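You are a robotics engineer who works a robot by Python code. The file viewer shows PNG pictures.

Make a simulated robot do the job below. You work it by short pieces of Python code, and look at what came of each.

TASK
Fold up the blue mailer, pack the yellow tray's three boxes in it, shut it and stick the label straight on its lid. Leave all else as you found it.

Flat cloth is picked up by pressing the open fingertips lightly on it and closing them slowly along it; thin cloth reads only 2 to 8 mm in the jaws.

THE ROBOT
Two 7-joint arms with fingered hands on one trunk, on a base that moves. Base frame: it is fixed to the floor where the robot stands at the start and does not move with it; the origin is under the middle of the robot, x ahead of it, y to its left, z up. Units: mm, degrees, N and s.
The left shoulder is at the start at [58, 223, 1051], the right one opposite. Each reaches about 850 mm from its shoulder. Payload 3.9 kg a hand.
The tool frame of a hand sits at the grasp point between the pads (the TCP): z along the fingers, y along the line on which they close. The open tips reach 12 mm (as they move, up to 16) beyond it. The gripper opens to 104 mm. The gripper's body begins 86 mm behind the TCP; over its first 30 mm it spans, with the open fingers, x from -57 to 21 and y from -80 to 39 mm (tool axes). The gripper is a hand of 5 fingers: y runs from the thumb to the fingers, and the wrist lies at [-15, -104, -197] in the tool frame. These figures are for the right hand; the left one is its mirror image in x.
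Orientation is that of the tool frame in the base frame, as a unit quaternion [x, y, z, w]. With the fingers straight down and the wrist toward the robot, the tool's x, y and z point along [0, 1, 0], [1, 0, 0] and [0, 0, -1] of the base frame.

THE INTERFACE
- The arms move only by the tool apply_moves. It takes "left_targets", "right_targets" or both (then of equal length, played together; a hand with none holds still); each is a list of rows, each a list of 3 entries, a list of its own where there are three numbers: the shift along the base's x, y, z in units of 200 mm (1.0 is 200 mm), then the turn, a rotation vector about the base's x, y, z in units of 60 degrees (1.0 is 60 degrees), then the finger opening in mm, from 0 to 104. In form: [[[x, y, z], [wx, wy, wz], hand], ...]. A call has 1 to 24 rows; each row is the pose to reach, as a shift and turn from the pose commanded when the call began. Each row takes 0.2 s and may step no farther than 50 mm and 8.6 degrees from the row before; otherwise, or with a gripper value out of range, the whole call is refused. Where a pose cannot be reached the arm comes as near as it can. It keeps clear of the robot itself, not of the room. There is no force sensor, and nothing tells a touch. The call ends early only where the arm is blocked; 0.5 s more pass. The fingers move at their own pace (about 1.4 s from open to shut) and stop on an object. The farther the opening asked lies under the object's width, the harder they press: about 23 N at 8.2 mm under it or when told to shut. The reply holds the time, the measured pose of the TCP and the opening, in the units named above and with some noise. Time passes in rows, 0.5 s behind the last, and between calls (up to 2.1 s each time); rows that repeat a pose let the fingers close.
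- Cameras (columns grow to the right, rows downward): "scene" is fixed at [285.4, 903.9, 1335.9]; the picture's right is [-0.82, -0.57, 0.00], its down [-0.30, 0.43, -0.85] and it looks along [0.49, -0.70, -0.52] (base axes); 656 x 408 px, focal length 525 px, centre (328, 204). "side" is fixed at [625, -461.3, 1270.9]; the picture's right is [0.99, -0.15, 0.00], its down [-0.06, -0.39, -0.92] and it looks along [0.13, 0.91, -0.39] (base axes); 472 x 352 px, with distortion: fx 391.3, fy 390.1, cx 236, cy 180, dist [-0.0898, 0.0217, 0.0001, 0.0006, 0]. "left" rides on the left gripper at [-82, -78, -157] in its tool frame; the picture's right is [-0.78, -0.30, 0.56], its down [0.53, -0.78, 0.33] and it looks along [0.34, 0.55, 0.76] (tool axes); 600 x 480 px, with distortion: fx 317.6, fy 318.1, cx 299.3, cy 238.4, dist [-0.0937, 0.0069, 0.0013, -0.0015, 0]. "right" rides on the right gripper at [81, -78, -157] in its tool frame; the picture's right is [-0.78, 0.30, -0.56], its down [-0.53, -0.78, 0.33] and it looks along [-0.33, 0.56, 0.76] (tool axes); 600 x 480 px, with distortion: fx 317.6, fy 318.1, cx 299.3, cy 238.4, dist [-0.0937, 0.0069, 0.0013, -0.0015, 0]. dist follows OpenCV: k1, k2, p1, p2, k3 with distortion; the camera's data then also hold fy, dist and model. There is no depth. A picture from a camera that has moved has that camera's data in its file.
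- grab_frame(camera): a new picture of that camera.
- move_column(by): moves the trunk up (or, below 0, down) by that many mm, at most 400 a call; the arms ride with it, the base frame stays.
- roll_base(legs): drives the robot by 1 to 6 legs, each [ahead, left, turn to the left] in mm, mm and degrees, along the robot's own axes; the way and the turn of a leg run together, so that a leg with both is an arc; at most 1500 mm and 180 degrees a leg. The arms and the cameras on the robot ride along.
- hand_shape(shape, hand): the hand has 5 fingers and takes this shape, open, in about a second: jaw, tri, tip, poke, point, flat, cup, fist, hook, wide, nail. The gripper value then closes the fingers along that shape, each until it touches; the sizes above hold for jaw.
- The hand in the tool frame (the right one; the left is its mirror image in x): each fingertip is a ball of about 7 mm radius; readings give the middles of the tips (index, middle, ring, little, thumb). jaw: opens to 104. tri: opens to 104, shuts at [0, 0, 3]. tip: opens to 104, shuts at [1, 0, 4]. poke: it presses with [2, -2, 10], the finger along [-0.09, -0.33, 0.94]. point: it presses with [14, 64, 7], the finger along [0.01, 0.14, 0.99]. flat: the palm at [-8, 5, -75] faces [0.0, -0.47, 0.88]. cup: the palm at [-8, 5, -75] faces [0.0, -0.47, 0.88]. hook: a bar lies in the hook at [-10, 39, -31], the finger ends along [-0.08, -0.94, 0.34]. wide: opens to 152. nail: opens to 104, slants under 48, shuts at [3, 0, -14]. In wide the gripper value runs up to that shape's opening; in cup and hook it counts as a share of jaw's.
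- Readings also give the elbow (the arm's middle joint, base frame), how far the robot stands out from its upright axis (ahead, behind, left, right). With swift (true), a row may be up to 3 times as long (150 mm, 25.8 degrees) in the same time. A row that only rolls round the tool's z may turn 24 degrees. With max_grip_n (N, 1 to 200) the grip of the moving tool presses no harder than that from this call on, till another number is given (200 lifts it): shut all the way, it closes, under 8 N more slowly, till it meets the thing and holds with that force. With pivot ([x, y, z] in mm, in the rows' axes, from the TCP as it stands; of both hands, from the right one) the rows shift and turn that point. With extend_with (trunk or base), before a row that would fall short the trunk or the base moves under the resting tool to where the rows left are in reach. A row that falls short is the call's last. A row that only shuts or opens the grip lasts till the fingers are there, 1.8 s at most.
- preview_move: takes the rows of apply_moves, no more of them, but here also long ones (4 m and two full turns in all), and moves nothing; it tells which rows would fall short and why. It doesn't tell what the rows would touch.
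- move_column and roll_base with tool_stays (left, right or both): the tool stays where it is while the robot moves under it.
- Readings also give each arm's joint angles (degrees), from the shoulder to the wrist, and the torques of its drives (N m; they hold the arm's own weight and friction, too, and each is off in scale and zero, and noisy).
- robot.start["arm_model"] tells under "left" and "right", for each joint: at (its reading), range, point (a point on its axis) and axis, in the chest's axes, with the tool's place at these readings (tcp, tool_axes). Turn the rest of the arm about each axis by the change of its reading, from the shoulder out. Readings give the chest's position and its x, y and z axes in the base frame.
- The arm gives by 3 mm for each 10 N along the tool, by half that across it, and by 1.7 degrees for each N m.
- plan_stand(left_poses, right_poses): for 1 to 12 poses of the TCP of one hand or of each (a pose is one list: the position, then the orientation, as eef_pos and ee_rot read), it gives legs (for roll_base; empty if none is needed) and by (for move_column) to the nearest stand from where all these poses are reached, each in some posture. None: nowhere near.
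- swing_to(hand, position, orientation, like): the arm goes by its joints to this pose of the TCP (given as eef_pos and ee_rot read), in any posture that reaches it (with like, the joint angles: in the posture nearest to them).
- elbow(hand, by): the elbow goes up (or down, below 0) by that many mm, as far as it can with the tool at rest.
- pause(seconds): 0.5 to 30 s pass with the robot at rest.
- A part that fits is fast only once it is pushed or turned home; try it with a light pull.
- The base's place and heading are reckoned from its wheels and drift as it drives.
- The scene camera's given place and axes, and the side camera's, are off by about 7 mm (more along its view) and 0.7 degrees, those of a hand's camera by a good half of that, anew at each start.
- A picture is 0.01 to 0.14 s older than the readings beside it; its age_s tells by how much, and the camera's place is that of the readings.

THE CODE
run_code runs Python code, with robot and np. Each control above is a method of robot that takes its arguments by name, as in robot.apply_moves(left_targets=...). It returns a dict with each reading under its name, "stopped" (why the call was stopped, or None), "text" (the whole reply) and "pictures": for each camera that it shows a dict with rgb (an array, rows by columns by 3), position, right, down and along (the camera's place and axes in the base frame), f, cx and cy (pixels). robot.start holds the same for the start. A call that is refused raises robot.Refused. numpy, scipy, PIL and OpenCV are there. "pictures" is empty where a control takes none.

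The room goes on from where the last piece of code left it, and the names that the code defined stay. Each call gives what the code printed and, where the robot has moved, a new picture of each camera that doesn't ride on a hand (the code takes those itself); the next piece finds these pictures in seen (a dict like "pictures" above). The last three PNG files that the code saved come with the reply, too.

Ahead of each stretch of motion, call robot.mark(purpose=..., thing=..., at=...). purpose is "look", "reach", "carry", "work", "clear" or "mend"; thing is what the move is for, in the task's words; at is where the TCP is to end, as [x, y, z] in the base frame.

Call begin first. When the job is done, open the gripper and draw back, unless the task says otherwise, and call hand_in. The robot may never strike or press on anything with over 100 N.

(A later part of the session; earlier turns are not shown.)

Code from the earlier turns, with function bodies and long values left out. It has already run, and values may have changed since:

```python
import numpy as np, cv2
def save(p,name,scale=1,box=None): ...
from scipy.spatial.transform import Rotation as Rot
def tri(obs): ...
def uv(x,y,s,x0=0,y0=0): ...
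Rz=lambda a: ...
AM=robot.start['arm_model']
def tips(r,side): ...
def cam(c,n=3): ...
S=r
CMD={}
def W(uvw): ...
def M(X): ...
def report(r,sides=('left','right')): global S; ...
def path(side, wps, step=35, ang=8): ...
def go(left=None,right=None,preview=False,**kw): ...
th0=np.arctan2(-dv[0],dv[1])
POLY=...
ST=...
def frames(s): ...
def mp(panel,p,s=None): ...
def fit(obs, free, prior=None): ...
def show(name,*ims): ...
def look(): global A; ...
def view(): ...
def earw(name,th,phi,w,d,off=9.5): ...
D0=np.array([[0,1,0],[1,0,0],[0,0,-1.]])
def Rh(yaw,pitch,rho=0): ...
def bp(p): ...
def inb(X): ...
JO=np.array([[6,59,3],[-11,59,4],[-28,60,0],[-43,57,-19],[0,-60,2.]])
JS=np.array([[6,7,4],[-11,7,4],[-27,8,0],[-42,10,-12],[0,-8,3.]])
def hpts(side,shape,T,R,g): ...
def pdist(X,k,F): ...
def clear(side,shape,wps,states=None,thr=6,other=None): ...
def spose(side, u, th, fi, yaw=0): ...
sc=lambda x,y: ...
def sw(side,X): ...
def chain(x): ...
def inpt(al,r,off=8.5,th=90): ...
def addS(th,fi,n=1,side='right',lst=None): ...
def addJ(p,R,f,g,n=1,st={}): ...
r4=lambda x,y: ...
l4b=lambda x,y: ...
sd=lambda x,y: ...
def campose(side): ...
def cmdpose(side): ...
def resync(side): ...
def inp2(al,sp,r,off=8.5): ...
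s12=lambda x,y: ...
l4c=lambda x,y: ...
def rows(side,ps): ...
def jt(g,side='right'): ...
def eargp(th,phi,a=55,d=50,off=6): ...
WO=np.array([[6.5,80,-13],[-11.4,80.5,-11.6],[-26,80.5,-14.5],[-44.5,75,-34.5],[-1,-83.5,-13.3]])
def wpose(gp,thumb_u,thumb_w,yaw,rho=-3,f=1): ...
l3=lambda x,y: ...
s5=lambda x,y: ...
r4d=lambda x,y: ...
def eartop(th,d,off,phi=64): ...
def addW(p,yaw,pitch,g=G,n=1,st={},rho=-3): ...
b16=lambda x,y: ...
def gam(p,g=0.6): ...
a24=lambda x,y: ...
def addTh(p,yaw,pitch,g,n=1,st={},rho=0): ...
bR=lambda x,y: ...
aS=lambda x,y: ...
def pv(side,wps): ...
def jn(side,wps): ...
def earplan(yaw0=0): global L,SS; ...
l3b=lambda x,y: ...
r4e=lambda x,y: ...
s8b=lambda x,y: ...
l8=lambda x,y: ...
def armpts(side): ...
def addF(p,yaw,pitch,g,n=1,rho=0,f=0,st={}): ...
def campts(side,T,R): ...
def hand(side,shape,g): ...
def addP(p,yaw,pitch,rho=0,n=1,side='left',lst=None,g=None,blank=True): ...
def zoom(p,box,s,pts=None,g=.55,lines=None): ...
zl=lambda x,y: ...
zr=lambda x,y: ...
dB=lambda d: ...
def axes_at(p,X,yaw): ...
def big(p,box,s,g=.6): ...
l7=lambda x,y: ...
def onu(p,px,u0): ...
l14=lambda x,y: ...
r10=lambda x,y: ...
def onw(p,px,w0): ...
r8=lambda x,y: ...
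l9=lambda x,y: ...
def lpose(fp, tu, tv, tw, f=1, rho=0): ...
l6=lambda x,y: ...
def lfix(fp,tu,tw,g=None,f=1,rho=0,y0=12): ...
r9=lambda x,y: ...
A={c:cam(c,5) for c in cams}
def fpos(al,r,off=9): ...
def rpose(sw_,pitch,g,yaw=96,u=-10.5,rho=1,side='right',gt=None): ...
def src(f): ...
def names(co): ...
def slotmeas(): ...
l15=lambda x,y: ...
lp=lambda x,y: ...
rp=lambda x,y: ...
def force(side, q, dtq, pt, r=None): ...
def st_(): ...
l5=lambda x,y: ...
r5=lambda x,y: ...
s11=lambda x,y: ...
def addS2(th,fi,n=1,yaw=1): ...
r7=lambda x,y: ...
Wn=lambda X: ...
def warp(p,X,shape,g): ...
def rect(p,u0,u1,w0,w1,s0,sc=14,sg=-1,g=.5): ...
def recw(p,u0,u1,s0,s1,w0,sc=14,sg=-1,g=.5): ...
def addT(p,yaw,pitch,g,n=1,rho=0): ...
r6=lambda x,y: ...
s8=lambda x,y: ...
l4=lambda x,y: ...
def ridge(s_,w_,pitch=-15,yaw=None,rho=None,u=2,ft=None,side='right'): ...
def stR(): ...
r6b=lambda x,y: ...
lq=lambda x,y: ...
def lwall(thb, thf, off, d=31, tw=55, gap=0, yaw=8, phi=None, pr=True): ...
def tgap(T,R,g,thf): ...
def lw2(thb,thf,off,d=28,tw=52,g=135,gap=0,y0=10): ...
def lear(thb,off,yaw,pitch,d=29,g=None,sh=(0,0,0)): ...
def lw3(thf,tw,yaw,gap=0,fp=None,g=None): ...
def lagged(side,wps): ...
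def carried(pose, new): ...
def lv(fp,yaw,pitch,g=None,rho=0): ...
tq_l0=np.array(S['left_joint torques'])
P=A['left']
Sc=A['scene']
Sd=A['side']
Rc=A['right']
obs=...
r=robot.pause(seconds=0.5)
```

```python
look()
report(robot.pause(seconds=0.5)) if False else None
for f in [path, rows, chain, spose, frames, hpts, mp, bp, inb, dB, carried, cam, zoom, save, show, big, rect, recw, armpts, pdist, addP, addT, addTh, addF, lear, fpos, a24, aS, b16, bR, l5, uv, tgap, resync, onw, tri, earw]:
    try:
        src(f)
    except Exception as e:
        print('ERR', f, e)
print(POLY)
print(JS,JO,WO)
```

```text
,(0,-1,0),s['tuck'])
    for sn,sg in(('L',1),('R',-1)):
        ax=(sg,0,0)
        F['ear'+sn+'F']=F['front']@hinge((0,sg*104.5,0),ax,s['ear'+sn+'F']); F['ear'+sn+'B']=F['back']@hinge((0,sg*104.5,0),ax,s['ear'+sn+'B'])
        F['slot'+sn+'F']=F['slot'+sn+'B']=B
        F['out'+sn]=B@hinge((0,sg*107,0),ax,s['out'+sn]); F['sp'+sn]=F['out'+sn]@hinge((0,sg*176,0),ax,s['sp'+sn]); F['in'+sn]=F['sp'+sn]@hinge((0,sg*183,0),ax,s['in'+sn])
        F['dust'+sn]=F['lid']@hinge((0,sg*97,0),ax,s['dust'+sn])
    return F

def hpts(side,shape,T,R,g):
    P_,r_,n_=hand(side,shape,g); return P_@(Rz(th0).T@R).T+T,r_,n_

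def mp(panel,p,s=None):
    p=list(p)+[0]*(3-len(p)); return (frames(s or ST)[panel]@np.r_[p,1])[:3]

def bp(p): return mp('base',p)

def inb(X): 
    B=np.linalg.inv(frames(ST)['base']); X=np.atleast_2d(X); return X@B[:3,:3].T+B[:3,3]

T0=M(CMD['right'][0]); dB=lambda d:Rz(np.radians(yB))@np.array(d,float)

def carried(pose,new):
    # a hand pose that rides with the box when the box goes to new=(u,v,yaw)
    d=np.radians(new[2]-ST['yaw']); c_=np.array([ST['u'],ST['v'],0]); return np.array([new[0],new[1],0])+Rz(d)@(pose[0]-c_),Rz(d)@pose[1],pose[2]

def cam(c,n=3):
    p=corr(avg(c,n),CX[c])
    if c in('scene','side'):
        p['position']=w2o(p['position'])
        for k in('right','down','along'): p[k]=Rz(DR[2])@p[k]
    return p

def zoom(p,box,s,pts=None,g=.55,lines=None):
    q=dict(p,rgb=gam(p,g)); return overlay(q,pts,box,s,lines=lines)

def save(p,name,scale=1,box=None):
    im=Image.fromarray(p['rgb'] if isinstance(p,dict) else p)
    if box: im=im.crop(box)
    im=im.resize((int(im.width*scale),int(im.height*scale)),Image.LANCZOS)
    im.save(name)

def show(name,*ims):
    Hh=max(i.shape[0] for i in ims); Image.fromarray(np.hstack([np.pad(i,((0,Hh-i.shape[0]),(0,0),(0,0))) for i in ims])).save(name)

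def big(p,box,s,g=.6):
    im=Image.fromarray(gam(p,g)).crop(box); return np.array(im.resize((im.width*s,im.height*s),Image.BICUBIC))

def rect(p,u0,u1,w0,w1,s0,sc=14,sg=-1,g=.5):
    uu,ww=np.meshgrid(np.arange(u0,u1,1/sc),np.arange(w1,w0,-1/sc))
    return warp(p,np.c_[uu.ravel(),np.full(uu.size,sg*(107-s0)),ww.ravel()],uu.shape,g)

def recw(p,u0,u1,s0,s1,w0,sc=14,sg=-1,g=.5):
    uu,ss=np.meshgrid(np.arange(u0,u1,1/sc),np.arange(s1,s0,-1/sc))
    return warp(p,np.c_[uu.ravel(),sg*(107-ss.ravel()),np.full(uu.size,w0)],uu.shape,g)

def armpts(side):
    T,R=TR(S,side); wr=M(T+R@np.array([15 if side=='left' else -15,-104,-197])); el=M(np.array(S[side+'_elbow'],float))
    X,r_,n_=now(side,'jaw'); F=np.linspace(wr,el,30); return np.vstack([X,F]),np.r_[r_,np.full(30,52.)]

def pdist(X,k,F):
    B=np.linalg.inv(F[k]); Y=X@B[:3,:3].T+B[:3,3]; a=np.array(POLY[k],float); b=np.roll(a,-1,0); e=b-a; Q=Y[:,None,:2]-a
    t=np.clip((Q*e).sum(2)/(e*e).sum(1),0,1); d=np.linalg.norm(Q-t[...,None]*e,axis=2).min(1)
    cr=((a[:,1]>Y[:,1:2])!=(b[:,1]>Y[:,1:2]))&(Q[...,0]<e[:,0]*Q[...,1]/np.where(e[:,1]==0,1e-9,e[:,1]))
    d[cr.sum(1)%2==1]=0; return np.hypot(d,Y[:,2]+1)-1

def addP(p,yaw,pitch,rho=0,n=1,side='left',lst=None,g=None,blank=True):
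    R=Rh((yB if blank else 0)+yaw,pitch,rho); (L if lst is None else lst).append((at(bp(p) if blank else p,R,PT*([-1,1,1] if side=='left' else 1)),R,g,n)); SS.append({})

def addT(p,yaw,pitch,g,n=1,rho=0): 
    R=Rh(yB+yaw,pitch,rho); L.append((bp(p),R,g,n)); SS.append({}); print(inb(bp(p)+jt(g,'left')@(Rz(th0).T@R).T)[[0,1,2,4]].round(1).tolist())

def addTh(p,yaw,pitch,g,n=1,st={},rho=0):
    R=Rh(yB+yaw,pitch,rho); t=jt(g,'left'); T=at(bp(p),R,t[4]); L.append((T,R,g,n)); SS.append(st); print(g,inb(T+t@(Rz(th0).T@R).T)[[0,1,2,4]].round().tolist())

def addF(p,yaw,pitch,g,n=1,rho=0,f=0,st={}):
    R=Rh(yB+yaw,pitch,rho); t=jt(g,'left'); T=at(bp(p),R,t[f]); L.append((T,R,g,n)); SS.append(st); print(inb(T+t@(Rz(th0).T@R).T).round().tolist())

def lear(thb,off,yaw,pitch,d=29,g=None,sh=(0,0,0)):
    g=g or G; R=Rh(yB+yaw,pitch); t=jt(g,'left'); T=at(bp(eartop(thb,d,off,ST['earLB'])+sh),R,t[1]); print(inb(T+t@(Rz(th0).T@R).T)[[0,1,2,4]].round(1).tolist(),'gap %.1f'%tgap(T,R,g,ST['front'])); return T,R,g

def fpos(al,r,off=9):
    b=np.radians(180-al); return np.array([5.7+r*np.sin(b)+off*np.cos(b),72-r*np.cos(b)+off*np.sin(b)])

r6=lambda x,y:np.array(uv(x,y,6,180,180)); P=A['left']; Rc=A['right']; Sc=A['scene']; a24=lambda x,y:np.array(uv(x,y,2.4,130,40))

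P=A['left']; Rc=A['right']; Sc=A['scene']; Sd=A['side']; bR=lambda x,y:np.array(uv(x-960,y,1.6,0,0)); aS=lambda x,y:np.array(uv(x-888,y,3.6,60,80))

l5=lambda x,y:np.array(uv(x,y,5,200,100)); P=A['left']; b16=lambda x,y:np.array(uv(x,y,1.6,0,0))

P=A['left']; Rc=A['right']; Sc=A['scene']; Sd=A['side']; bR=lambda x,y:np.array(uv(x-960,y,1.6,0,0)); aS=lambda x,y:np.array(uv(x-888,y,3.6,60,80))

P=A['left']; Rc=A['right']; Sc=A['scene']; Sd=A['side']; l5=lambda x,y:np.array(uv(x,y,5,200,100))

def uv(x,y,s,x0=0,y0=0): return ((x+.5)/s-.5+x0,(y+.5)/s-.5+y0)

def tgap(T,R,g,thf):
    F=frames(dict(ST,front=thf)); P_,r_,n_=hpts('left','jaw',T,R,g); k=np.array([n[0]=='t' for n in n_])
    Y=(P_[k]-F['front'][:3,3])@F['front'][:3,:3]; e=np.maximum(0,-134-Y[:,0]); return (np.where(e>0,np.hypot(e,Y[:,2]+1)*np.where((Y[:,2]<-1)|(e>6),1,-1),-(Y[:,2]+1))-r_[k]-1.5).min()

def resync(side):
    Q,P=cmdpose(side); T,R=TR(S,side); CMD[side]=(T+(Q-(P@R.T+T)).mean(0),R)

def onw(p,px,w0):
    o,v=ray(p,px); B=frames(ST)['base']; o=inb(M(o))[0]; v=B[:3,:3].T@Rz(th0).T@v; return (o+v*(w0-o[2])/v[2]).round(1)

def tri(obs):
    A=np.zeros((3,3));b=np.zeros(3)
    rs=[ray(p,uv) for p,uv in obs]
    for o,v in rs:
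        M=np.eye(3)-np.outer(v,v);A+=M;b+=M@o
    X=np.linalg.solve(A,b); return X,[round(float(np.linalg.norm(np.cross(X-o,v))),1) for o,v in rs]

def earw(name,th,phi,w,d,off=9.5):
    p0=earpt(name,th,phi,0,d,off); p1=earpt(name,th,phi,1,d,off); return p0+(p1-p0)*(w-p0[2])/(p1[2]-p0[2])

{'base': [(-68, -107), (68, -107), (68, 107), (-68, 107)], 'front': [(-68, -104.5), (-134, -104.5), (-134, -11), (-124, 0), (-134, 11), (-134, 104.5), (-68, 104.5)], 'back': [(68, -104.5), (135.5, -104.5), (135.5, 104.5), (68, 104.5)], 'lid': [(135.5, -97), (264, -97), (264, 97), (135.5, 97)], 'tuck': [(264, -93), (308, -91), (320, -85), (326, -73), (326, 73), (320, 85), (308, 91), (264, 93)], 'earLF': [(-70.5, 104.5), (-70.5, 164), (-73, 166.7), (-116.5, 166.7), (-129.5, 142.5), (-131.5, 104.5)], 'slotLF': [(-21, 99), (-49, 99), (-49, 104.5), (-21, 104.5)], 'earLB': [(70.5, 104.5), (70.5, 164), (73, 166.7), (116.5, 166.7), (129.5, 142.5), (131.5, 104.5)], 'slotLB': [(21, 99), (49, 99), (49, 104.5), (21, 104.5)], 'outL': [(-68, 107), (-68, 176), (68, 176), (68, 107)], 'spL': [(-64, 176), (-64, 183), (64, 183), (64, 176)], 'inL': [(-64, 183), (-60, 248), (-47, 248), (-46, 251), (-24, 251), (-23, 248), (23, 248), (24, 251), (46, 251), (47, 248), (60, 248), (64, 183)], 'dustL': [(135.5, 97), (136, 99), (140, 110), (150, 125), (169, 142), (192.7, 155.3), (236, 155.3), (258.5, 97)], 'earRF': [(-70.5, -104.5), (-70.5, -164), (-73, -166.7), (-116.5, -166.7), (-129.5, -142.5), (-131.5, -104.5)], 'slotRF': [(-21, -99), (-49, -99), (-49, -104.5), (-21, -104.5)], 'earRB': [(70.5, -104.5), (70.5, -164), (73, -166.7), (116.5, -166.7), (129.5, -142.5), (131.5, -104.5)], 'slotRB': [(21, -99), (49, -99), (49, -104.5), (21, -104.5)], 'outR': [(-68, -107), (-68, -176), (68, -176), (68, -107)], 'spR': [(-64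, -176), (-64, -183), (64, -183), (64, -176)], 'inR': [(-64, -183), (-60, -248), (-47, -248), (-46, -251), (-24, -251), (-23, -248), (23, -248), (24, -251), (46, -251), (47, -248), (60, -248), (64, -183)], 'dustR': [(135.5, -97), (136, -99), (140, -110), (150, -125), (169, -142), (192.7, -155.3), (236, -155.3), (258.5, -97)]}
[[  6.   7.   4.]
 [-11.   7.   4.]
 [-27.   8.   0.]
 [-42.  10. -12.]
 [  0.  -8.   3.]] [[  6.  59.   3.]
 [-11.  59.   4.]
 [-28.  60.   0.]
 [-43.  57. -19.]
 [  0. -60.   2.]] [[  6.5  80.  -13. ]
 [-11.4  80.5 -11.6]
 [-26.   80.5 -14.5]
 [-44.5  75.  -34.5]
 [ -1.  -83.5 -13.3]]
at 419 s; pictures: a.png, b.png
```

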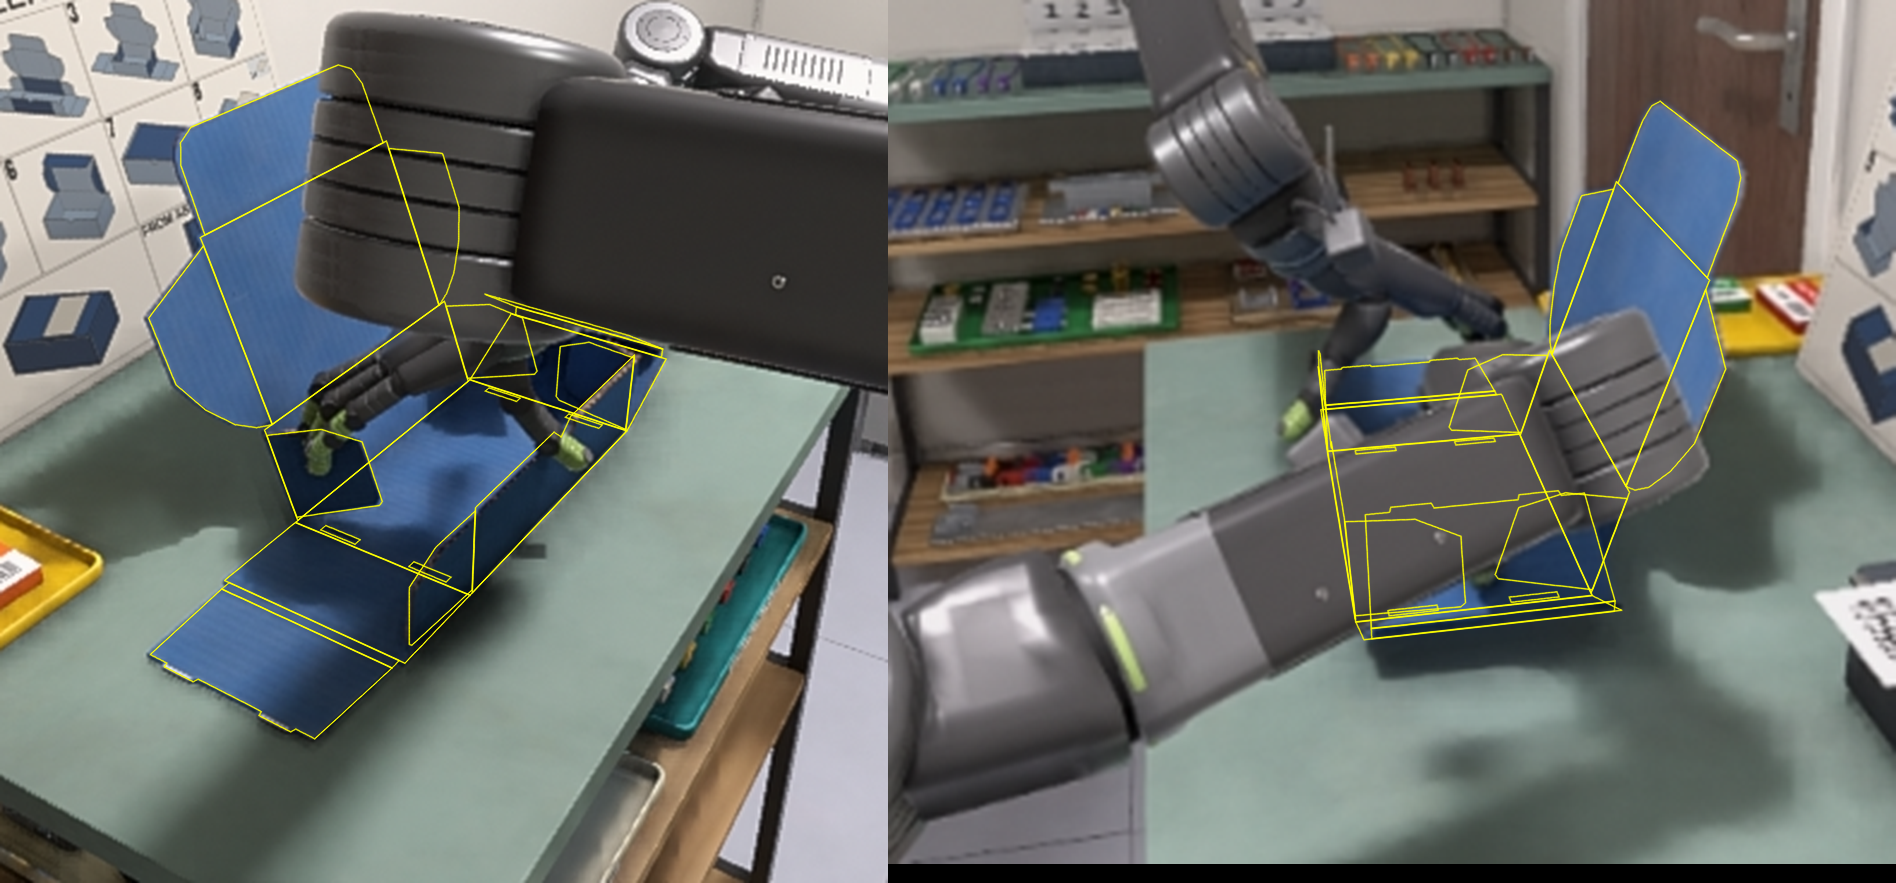

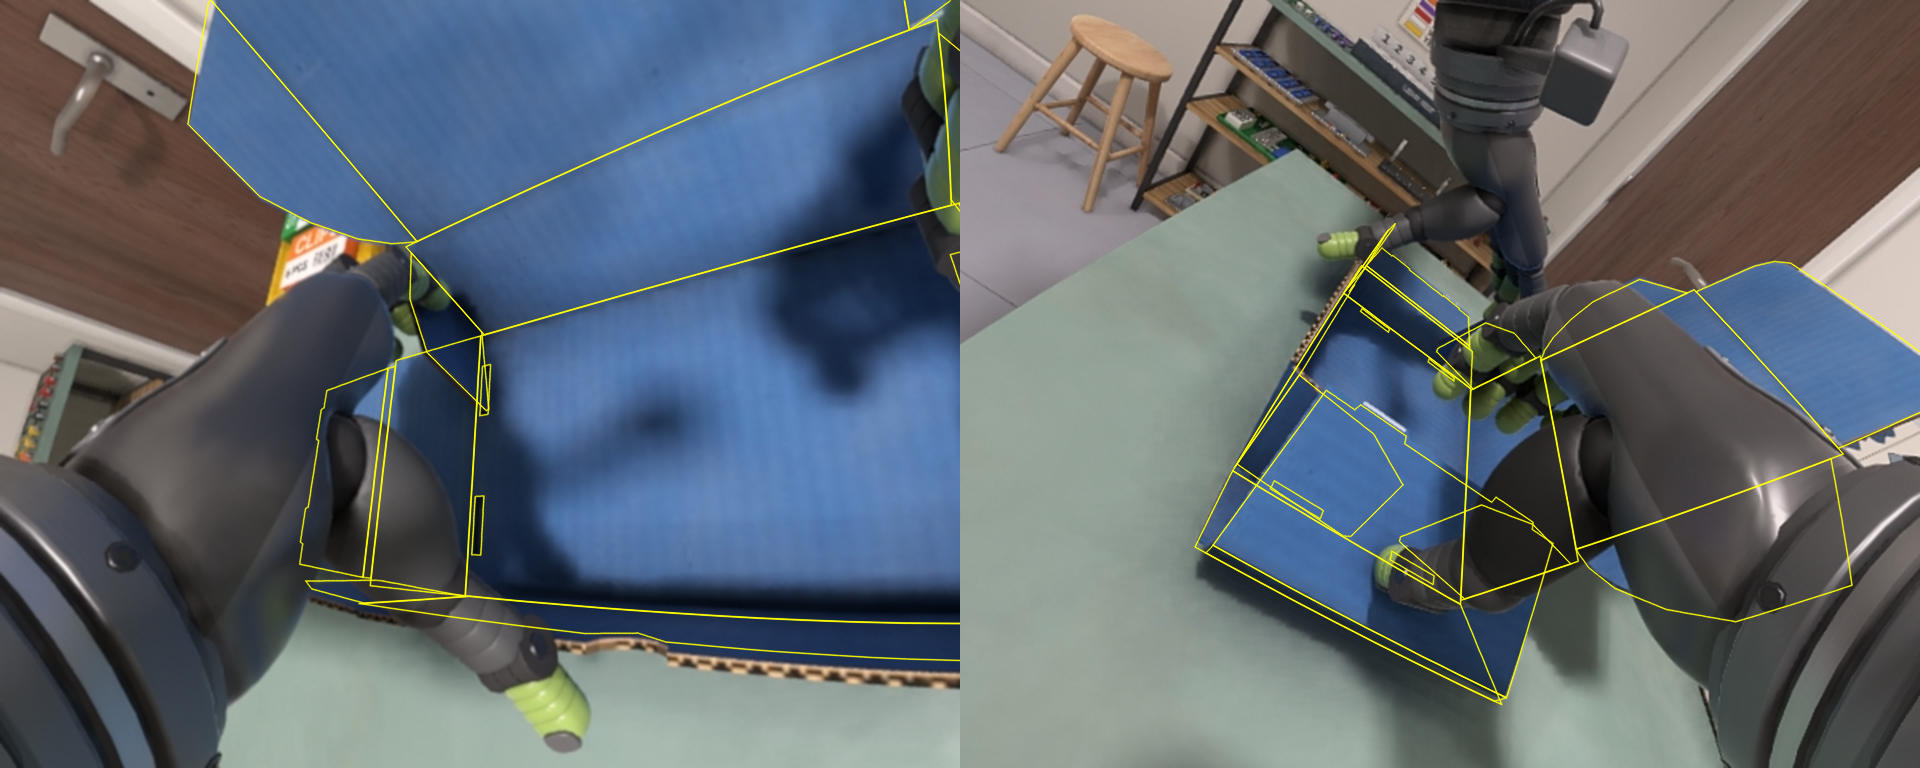

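```python
save(A['scene'],'s.png',3)
save(A['side'],'d.png',3)
import glob,os
print(sorted([(os.path.getmtime(f),f) for f in glob.glob('*.png')])[:60])
```

```text
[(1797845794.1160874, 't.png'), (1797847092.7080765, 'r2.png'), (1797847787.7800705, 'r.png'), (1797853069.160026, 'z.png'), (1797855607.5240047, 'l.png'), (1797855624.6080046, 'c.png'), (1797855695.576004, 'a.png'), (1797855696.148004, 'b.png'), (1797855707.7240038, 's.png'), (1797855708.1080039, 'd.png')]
at 419 s; pictures: s.png, d.png
```

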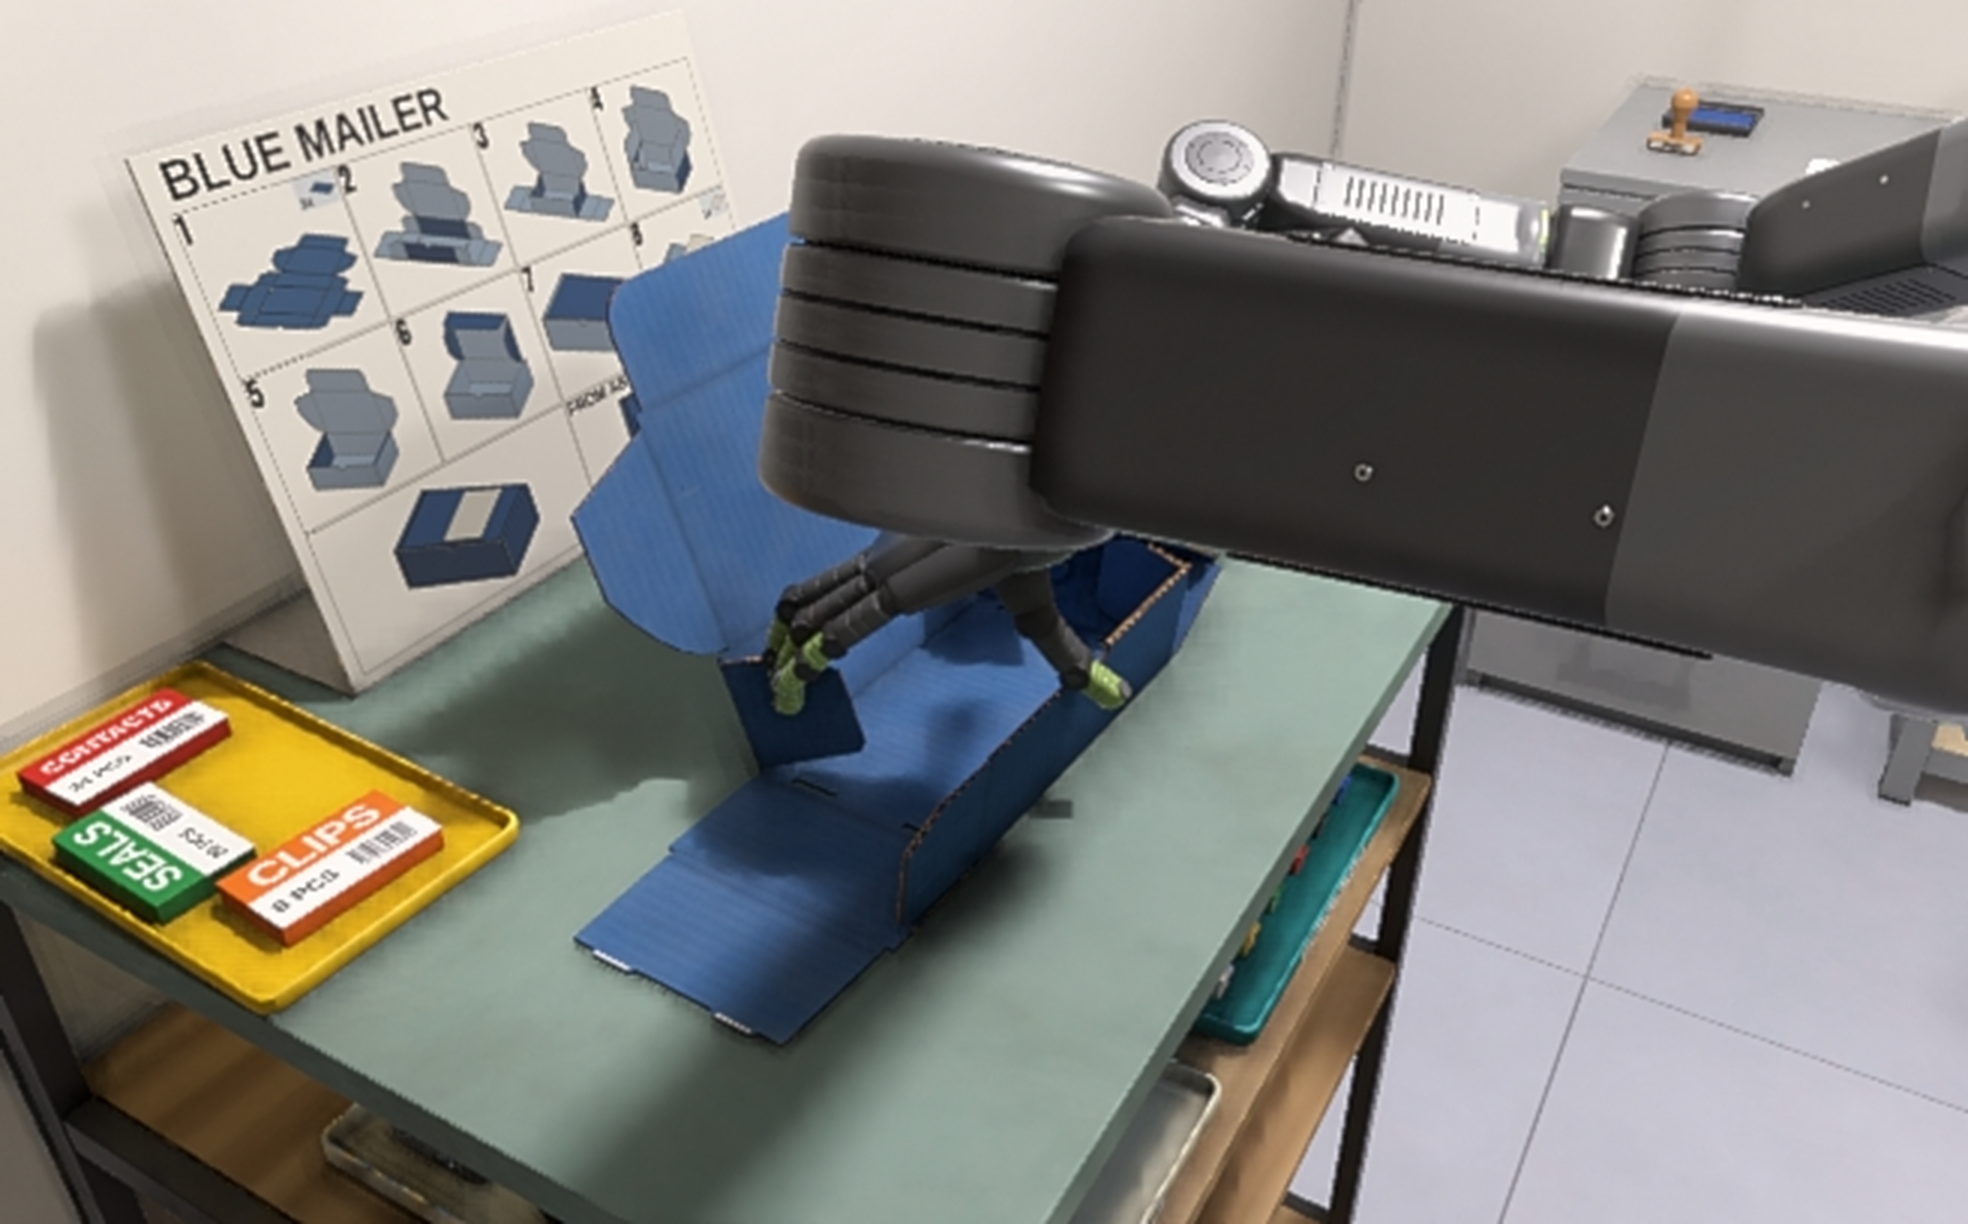

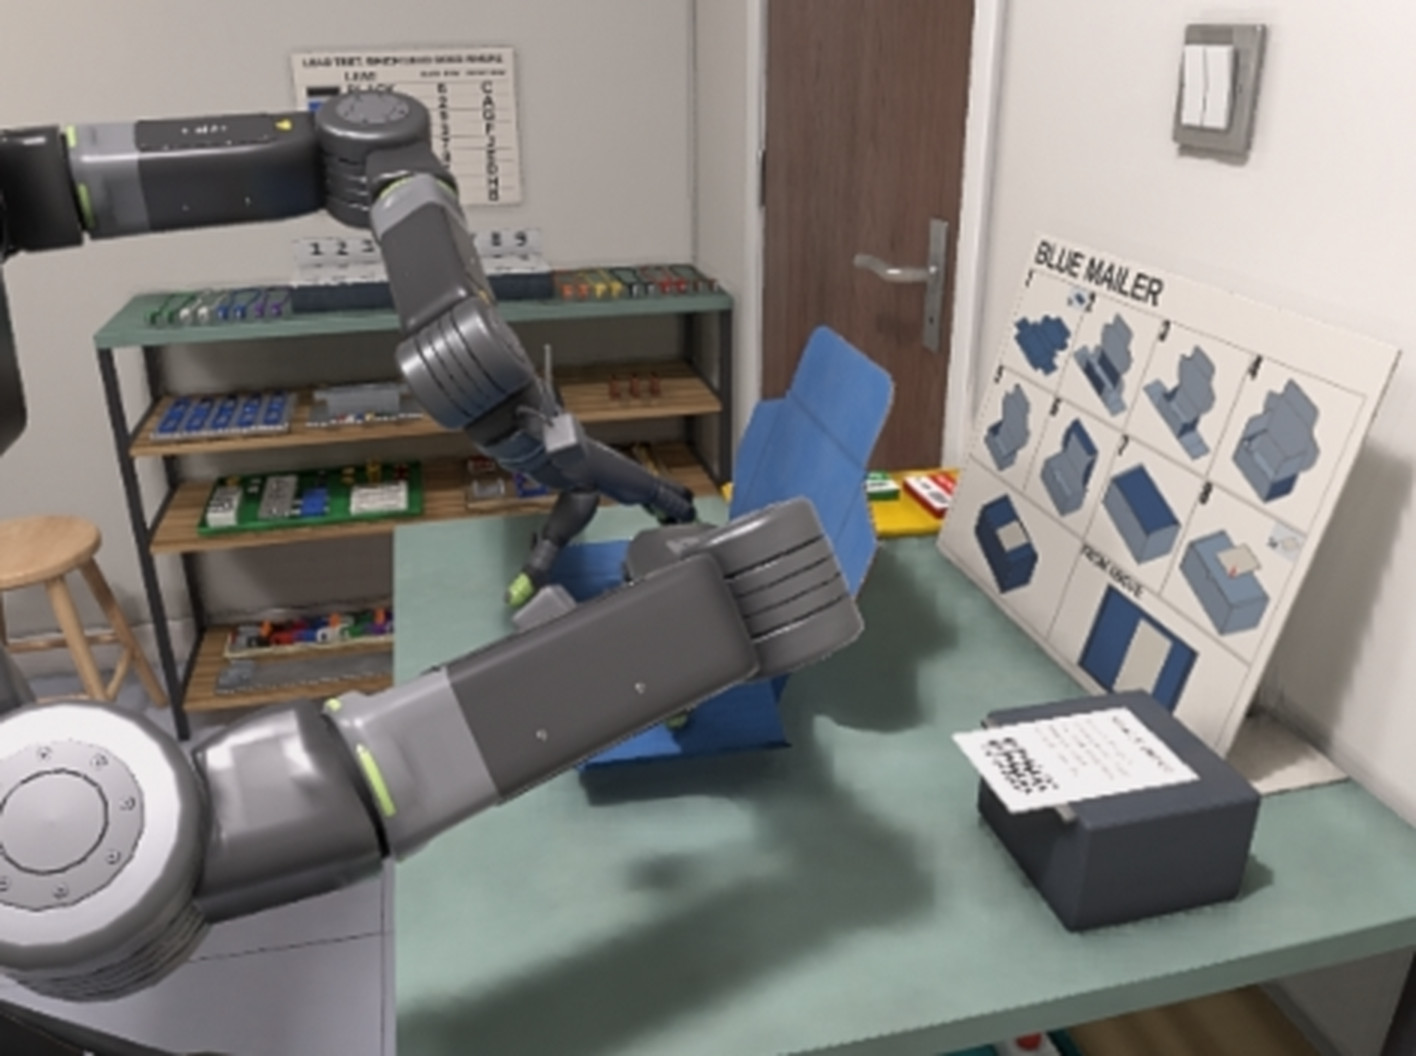

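```python
yB=ST['yaw']
def relpose(side):
    T,R=CMD[side]; e=Rot.from_matrix(Rz(th0).T@R@D0.T).as_euler('ZXY',degrees=True); return inb(M(T))[0].round(1),(round(e[0]-yB,1),round(-e[2],1),round(e[1],1))
print('left',relpose('left'),'right',relpose('right'))
report(S)
print(inb(M(tips(S,'left'))).round(1)); print(sw('right',M(tips(S,'right'))).round(1))
L=[];SS=[]
for fp,yaw,p in[([55,100,66],24.5,1),([59,109,80],22,3),([60,110,97],18,3)]:
    L.append(lv(fp,yaw,p,148,4)+(1,)); SS.append({})
rest=dict(front=71,back=71,earLB=66)
L[-1]=(L[-1][0],L[-1][1],140,1); SS=[{},dict(front=78,earLB=75),rest]
for p,yaw,g,n in[([-8,62,98],12,60,1),([-3,54,82],7,60,3),([0,50,25],5,60,3),([0,50,3],5,60,2)]:
    L.append((bp(p),Rh(yB+yaw,0,0),g,n)); SS.append(rest)
clear('left','jaw',L,SS,thr=8,other=armpts('right'))
U=-5;Rr=[]
addS2((-53,76),(18,108),1); addS2((-80,78),(5,118),1); addS2((-95,60),(0,112),1); addS2((-94,42),(5,104),1)
for o in (32,45):
    print('outer',o); clear('right','jaw',Rr,[dict(rest,outR=o,spR=56,inR=58)]*4,thr=14)
go(right=Rr,preview=True); go(left=L,preview=True)
print([AM['right']['range']])
```

```text
left (array([-17.5,  55.9,  46.8]), (np.float64(25.2), np.float64(1.0), np.float64(4.0))) right (array([  -8.4, -122.7,   77.1]), (np.float64(93.7), np.float64(26.1), np.float64(0.0)))
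left tcp [15.69 40.99 47.31] err [-0.8  -0.77  0.47] 0.2deg g 146.6 q [  95.   13. -112.   96.   55.  -85.  113.] tq [17.5, -0.79, 6.53, -0.41, -0.59, 0.25, -0.13]
   tips [[91.7, 67.2, 61.1], [85.1, 81.9, 59.3], [73.4, 95.7, 59.9], [64.8, 107.1, 80.9], [-60.4, 8.1, 60.5]]
right tcp [  19.25 -138.16   77.11] err [ 0.72 -1.07  0.01] 0.4deg g 61.8 q [ 50.  36. -40.  74. 111. -78. -73.] tq [15.83, 4.16, 4.92, 5.35, 0.93, 0.38, 0.14]
   tips [[12.3, -102.1, 89.5], [29.0, -102.6, 89.9], [45.5, -102.9, 93.6], [60.4, -105.6, 105.5], [20.4, -172.8, 56.6]]
[[ 56.7  84.3  61.1]
 [ 49.5  98.6  59.3]
 [ 37.3 112.   59.9]
 [ 28.2 123.1  80.9]
 [-93.   19.3  60.5]]
[[ 19.   90.5]
 [ 19.2  90.9]
 [ 19.5  94.6]
 [ 17.4 106.5]
 [-51.3  57.6]]
[[58.5, 91.7, 66.1], [51.5, 108.3, 65.9], [45.5, 121.4, 69.9], [-91.4, 31.8, 64.1]] gap88 7.9
[[62.1, 100.6, 80.1], [55.9, 117.4, 79.9], [50.4, 130.8, 83.9], [-90.2, 47.6, 72.5]] gap88 11.0
[[62.5, 101.4, 97.1], [57.5, 118.6, 96.9], [52.9, 132.3, 100.9], [-93.2, 59.2, 89.5]] gap88 23.1
0 wp 0 {'front': (6.6, 't2'), 'earLB': (-5.6, 'i2')}
1 wp 1 {'front': (0.2, 't2'), 'earLB': (-4.1, 'm2')}
2 wp 2 {'front': (6.4, 't2'), 'earLB': (7.3, 'm2')}
3 wp 3 {}
4 wp 4 {}
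5 wp 4 {}
6 wp 4 {}
7 wp 5 {}
8 wp 5 {}
9 wp 5 {}
10 wp 6 {'base': (3.0, 'm2'), 'table': (5.0, 'm2')}
11 wp 6 {'base': (-8.0, 'm2'), 'table': (-6.0, 'm2')}
62.9 [[17.6, 109.6], [18.2, 109.0], [17.7, 113.0], [-53.0, 77.0]]
78.9 [[4.6, 119.7], [5.2, 119.0], [4.6, 123.0], [-80.0, 79.0]]
93.3 [[-0.5, 113.8], [0.2, 113.0], [-0.6, 117.0], [-95.0, 61.0]]
101.8 [[4.4, 105.8], [5.2, 105.0], [4.1, 108.9], [-94.0, 43.0]]
outer 32
0 wp 0 {'spR': (14.0, 't2'), 'inR': (2.8, 't2')}
1 wp 1 {}
2 wp 2 {}
3 wp 3 {}
outer 45
0 wp 0 {'outR': (7.4, 't2'), 'spR': (-0.1, 't2'), 'inR': (-0.6, 't2')}
1 wp 1 {}
2 wp 2 {}
3 wp 3 {}
4 rows: every row is in reach
right fingertips at the last pose, as now bent (base frame): [[692.0, 193.0, 915.0], [709.0, 194.0, 916.0], [725.0, 193.0, 919.0], [741.0, 190.0, 931.0], [703.0, 127.0, 874.0]]
12 rows: every row is in reach
left fingertips at the last pose, as now bent (base frame): [[777.0, 367.0, 839.0], [774.0, 383.0, 836.0], [766.0, 399.0, 836.0], [760.0, 415.0, 856.0], [614.0, 351.0, 840.0]]
[[[-66.0, 170.0], [-23.0, 147.0], [-147.0, 147.0], [2.0, 144.0], [-164.0, 164.0], [-115.0, 115.0], [-172.0, 172.0]]]
at 419 s; pictures: scene, side
```

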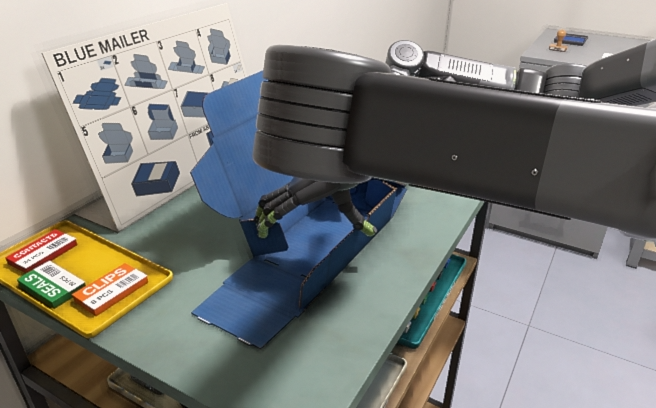

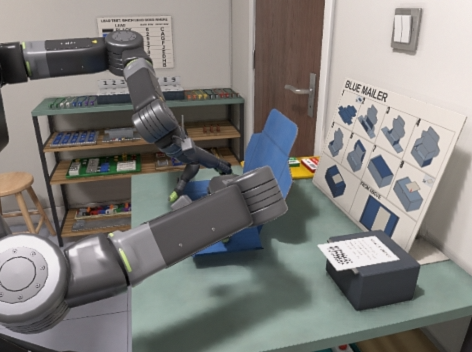

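```python
robot.mark(purpose='mend',thing='blue mailer floor (pin it)',at=[float(x) for x in W(L[-1][0])])
L0=[(L[0][0],L[0][1],148,2),L[1],(L[2][0],L[2][1],148,1)]
go(left=L0); look()
```

```text
left tcp [18.49 69.06 82.21] err [-2.35 -1.08  0.61] 0.2deg g 147.9 q [ 101.   20. -113.  104.   54.  -82.  108.] tq [17.43, 0.02, 6.88, -1.08, -0.71, -0.03, -0.24]
   tips [[98.2, 84.1, 98.1], [92.0, 101.4, 99.2], [89.5, 116.7, 103.7], [79.4, 130.5, 125.2], [-60.7, 46.1, 90.9]]
right tcp [  19.58 -137.79   77.01] err [ 1.06 -0.7  -0.09] 0.3deg g 59.4 q [ 50.  36. -40.  74. 111. -78. -73.] tq [16.13, 5.48, 5.21, 5.39, 1.06, 0.3, 0.02]
   tips [[12.7, -101.8, 89.5], [29.4, -102.2, 89.9], [45.9, -102.6, 93.6], [60.8, -105.4, 105.5], [21.2, -171.2, 58.4]]
  >> left joints allow a turn about the tool's z of: [70.0, -100.0]
at 421 s; pictures: scene, side, a.png, b.png
```

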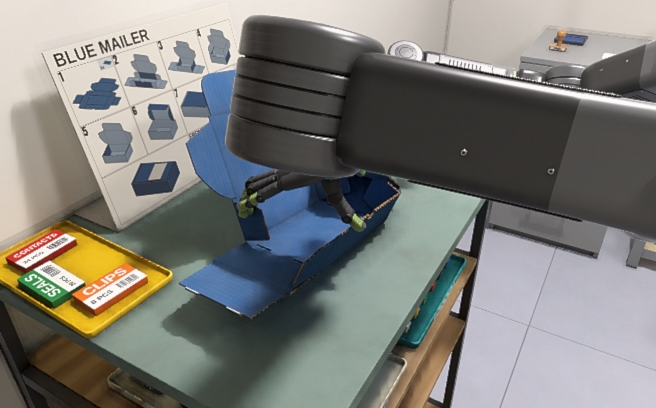

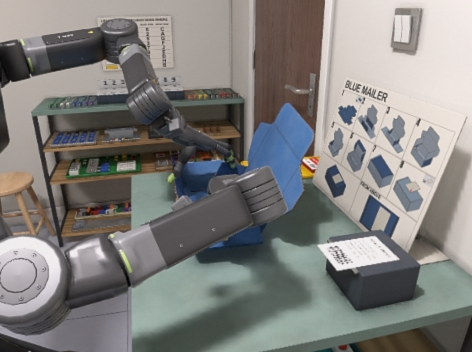

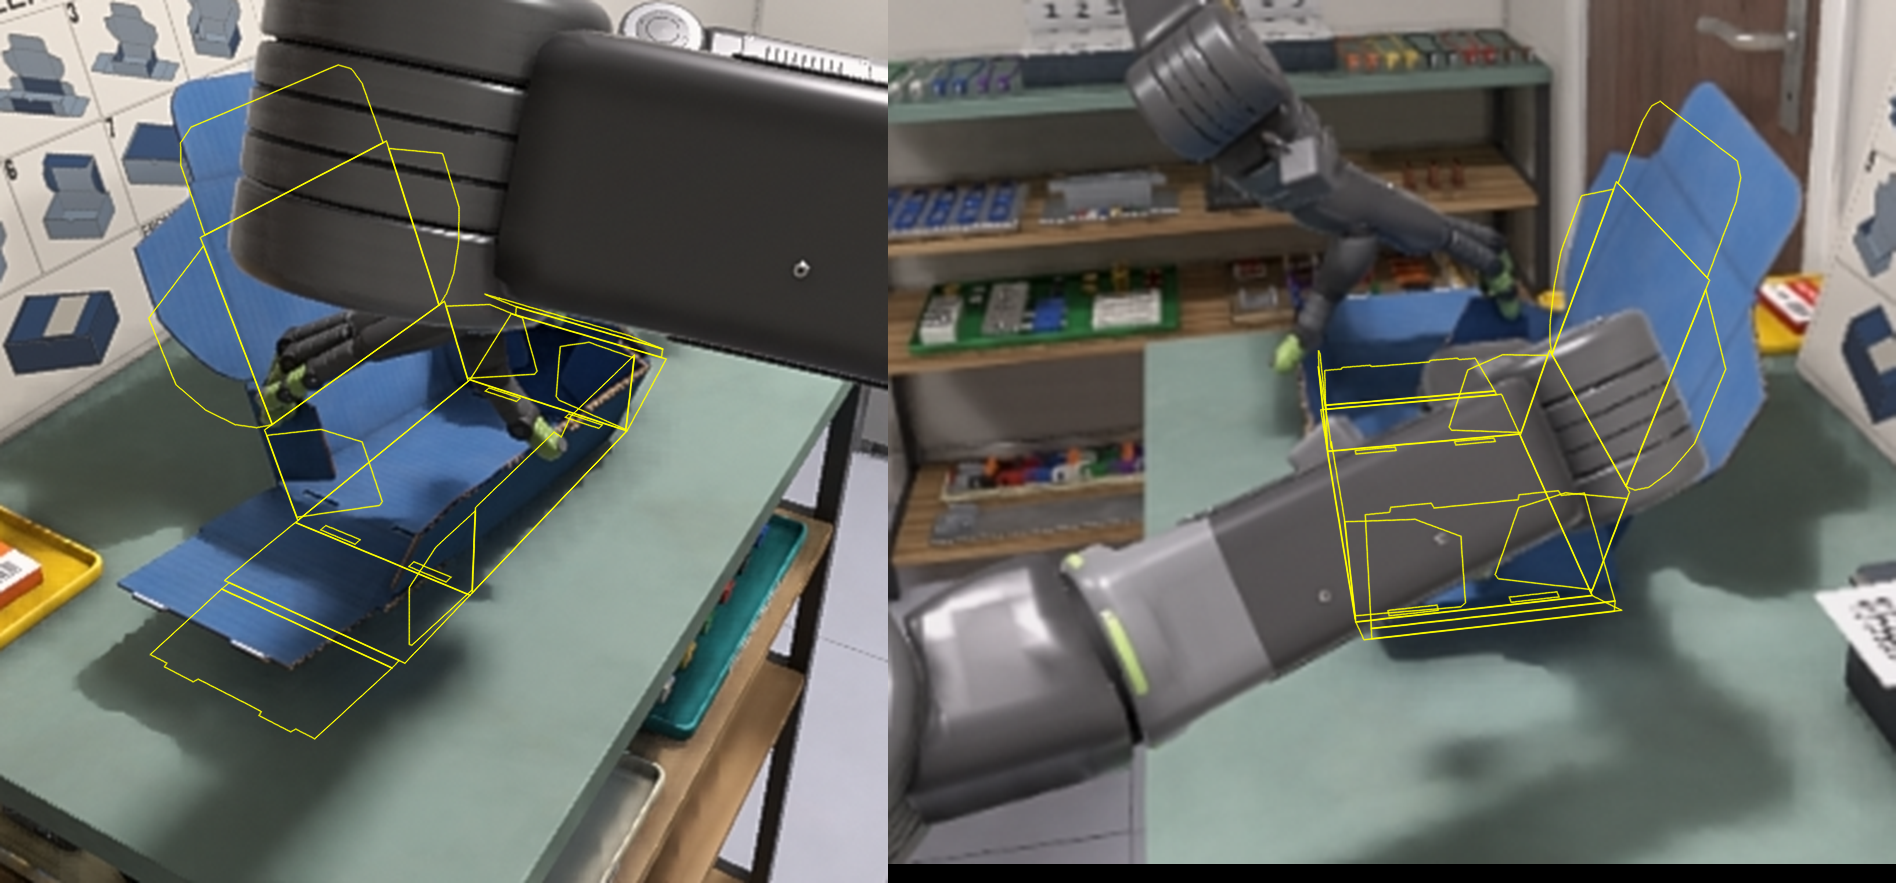

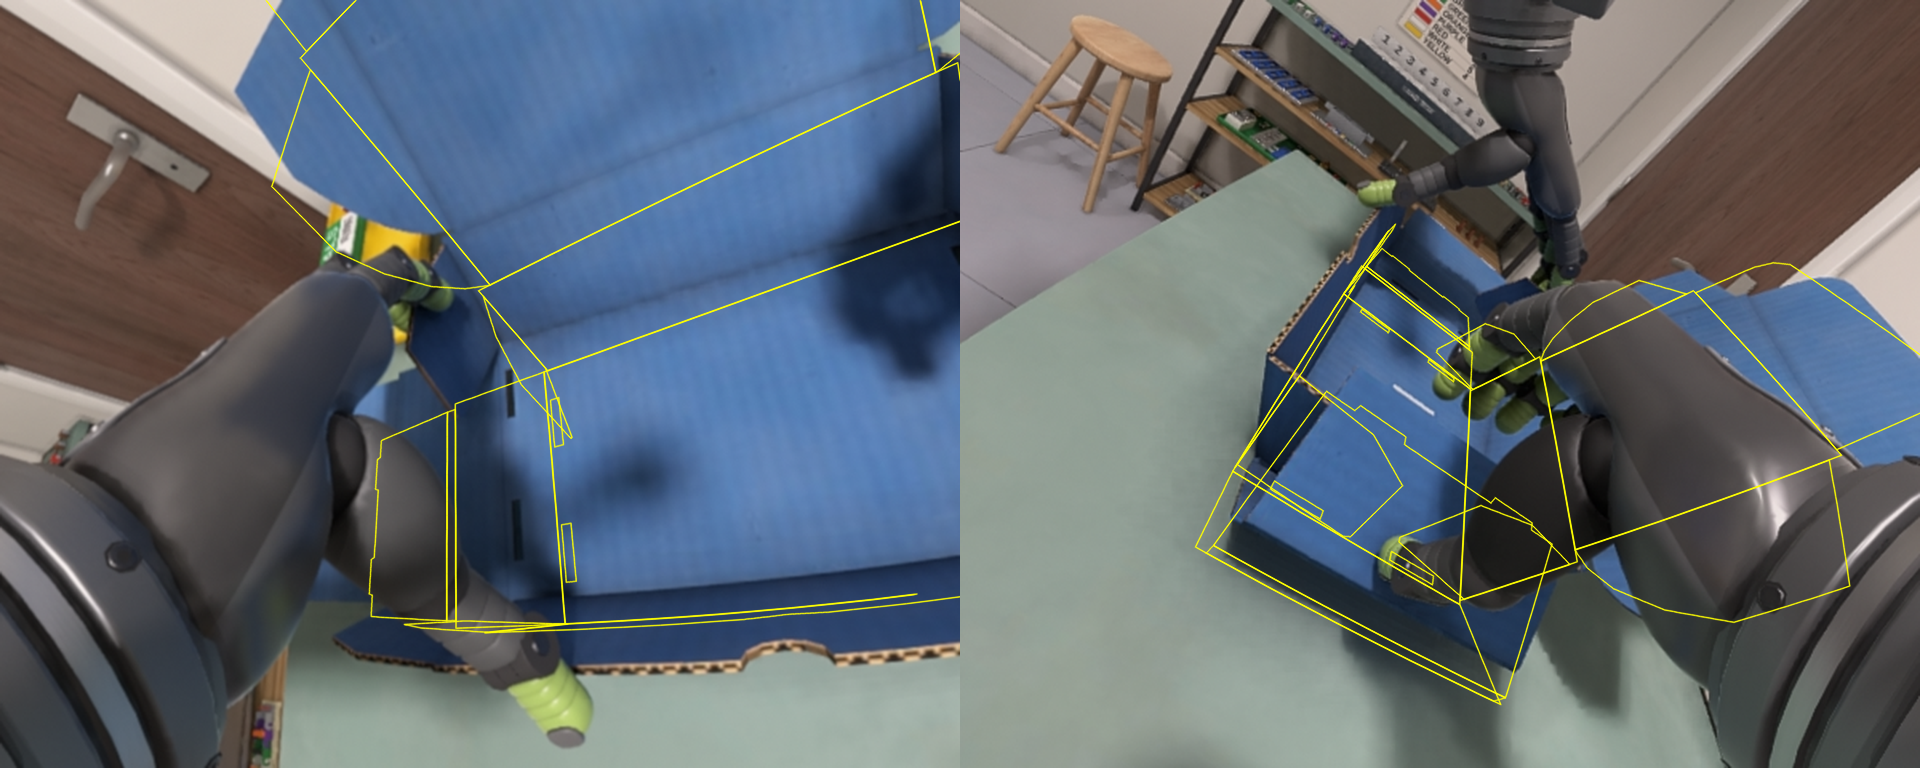

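```python
P=A['left']; Rc=A['right']; Sc=A['scene']; Sd=A['side']
obs=[(Sc,a24(119,585),'inL',(60,248)),(Sc,a24(291,666),'inL',(-60,248)),(Sc,a24(321,499),'base',(35,101.8)),(Sc,a24(135,251),'dustL',(192.7,155.3)),
(P,b16(510,371),'base',(49,101.8)),(P,b16(511,417),'base',(21,101.8)),(P,b16(516,501),'base',(-21,101.8)),(P,b16(518,560),'base',(-49,101.8)),(P,b16(789,645),'front',(-124,0,-1)),(P,b16(236,91),'dustL',(192.7,155.3)),
(Rc,bR(1268,352),'front',(-134,-104.5,-1)),(Rc,bR(1515,669),'outR',(68,-176,-1))]
fit(obs,['u','v','w','yaw','roll','tilt','front','back','outL','outR']); ST['earLB']=78; yB=ST['yaw']; view()
```

```text
{'u': 30.6, 'v': -13.7, 'w': 34.1, 'yaw': -7.5, 'roll': 9.0, 'tilt': 15.1, 'front': 94.9, 'back': 51.0, 'outL': -6.4, 'outR': 31.4} res [[1.4, -17.8], [-6.0, 3.6], [5.5, -17.8], [16.2, 2.3], [-9.8, -12.7], [-5.9, -5.2], [-1.9, -0.4], [1.8, 2.6], [0.6, 0.3], [7.0, 15.0], [0.4, 0.3], [-0.1, -0.0]]
at 421 s; pictures: a.png, b.png
```

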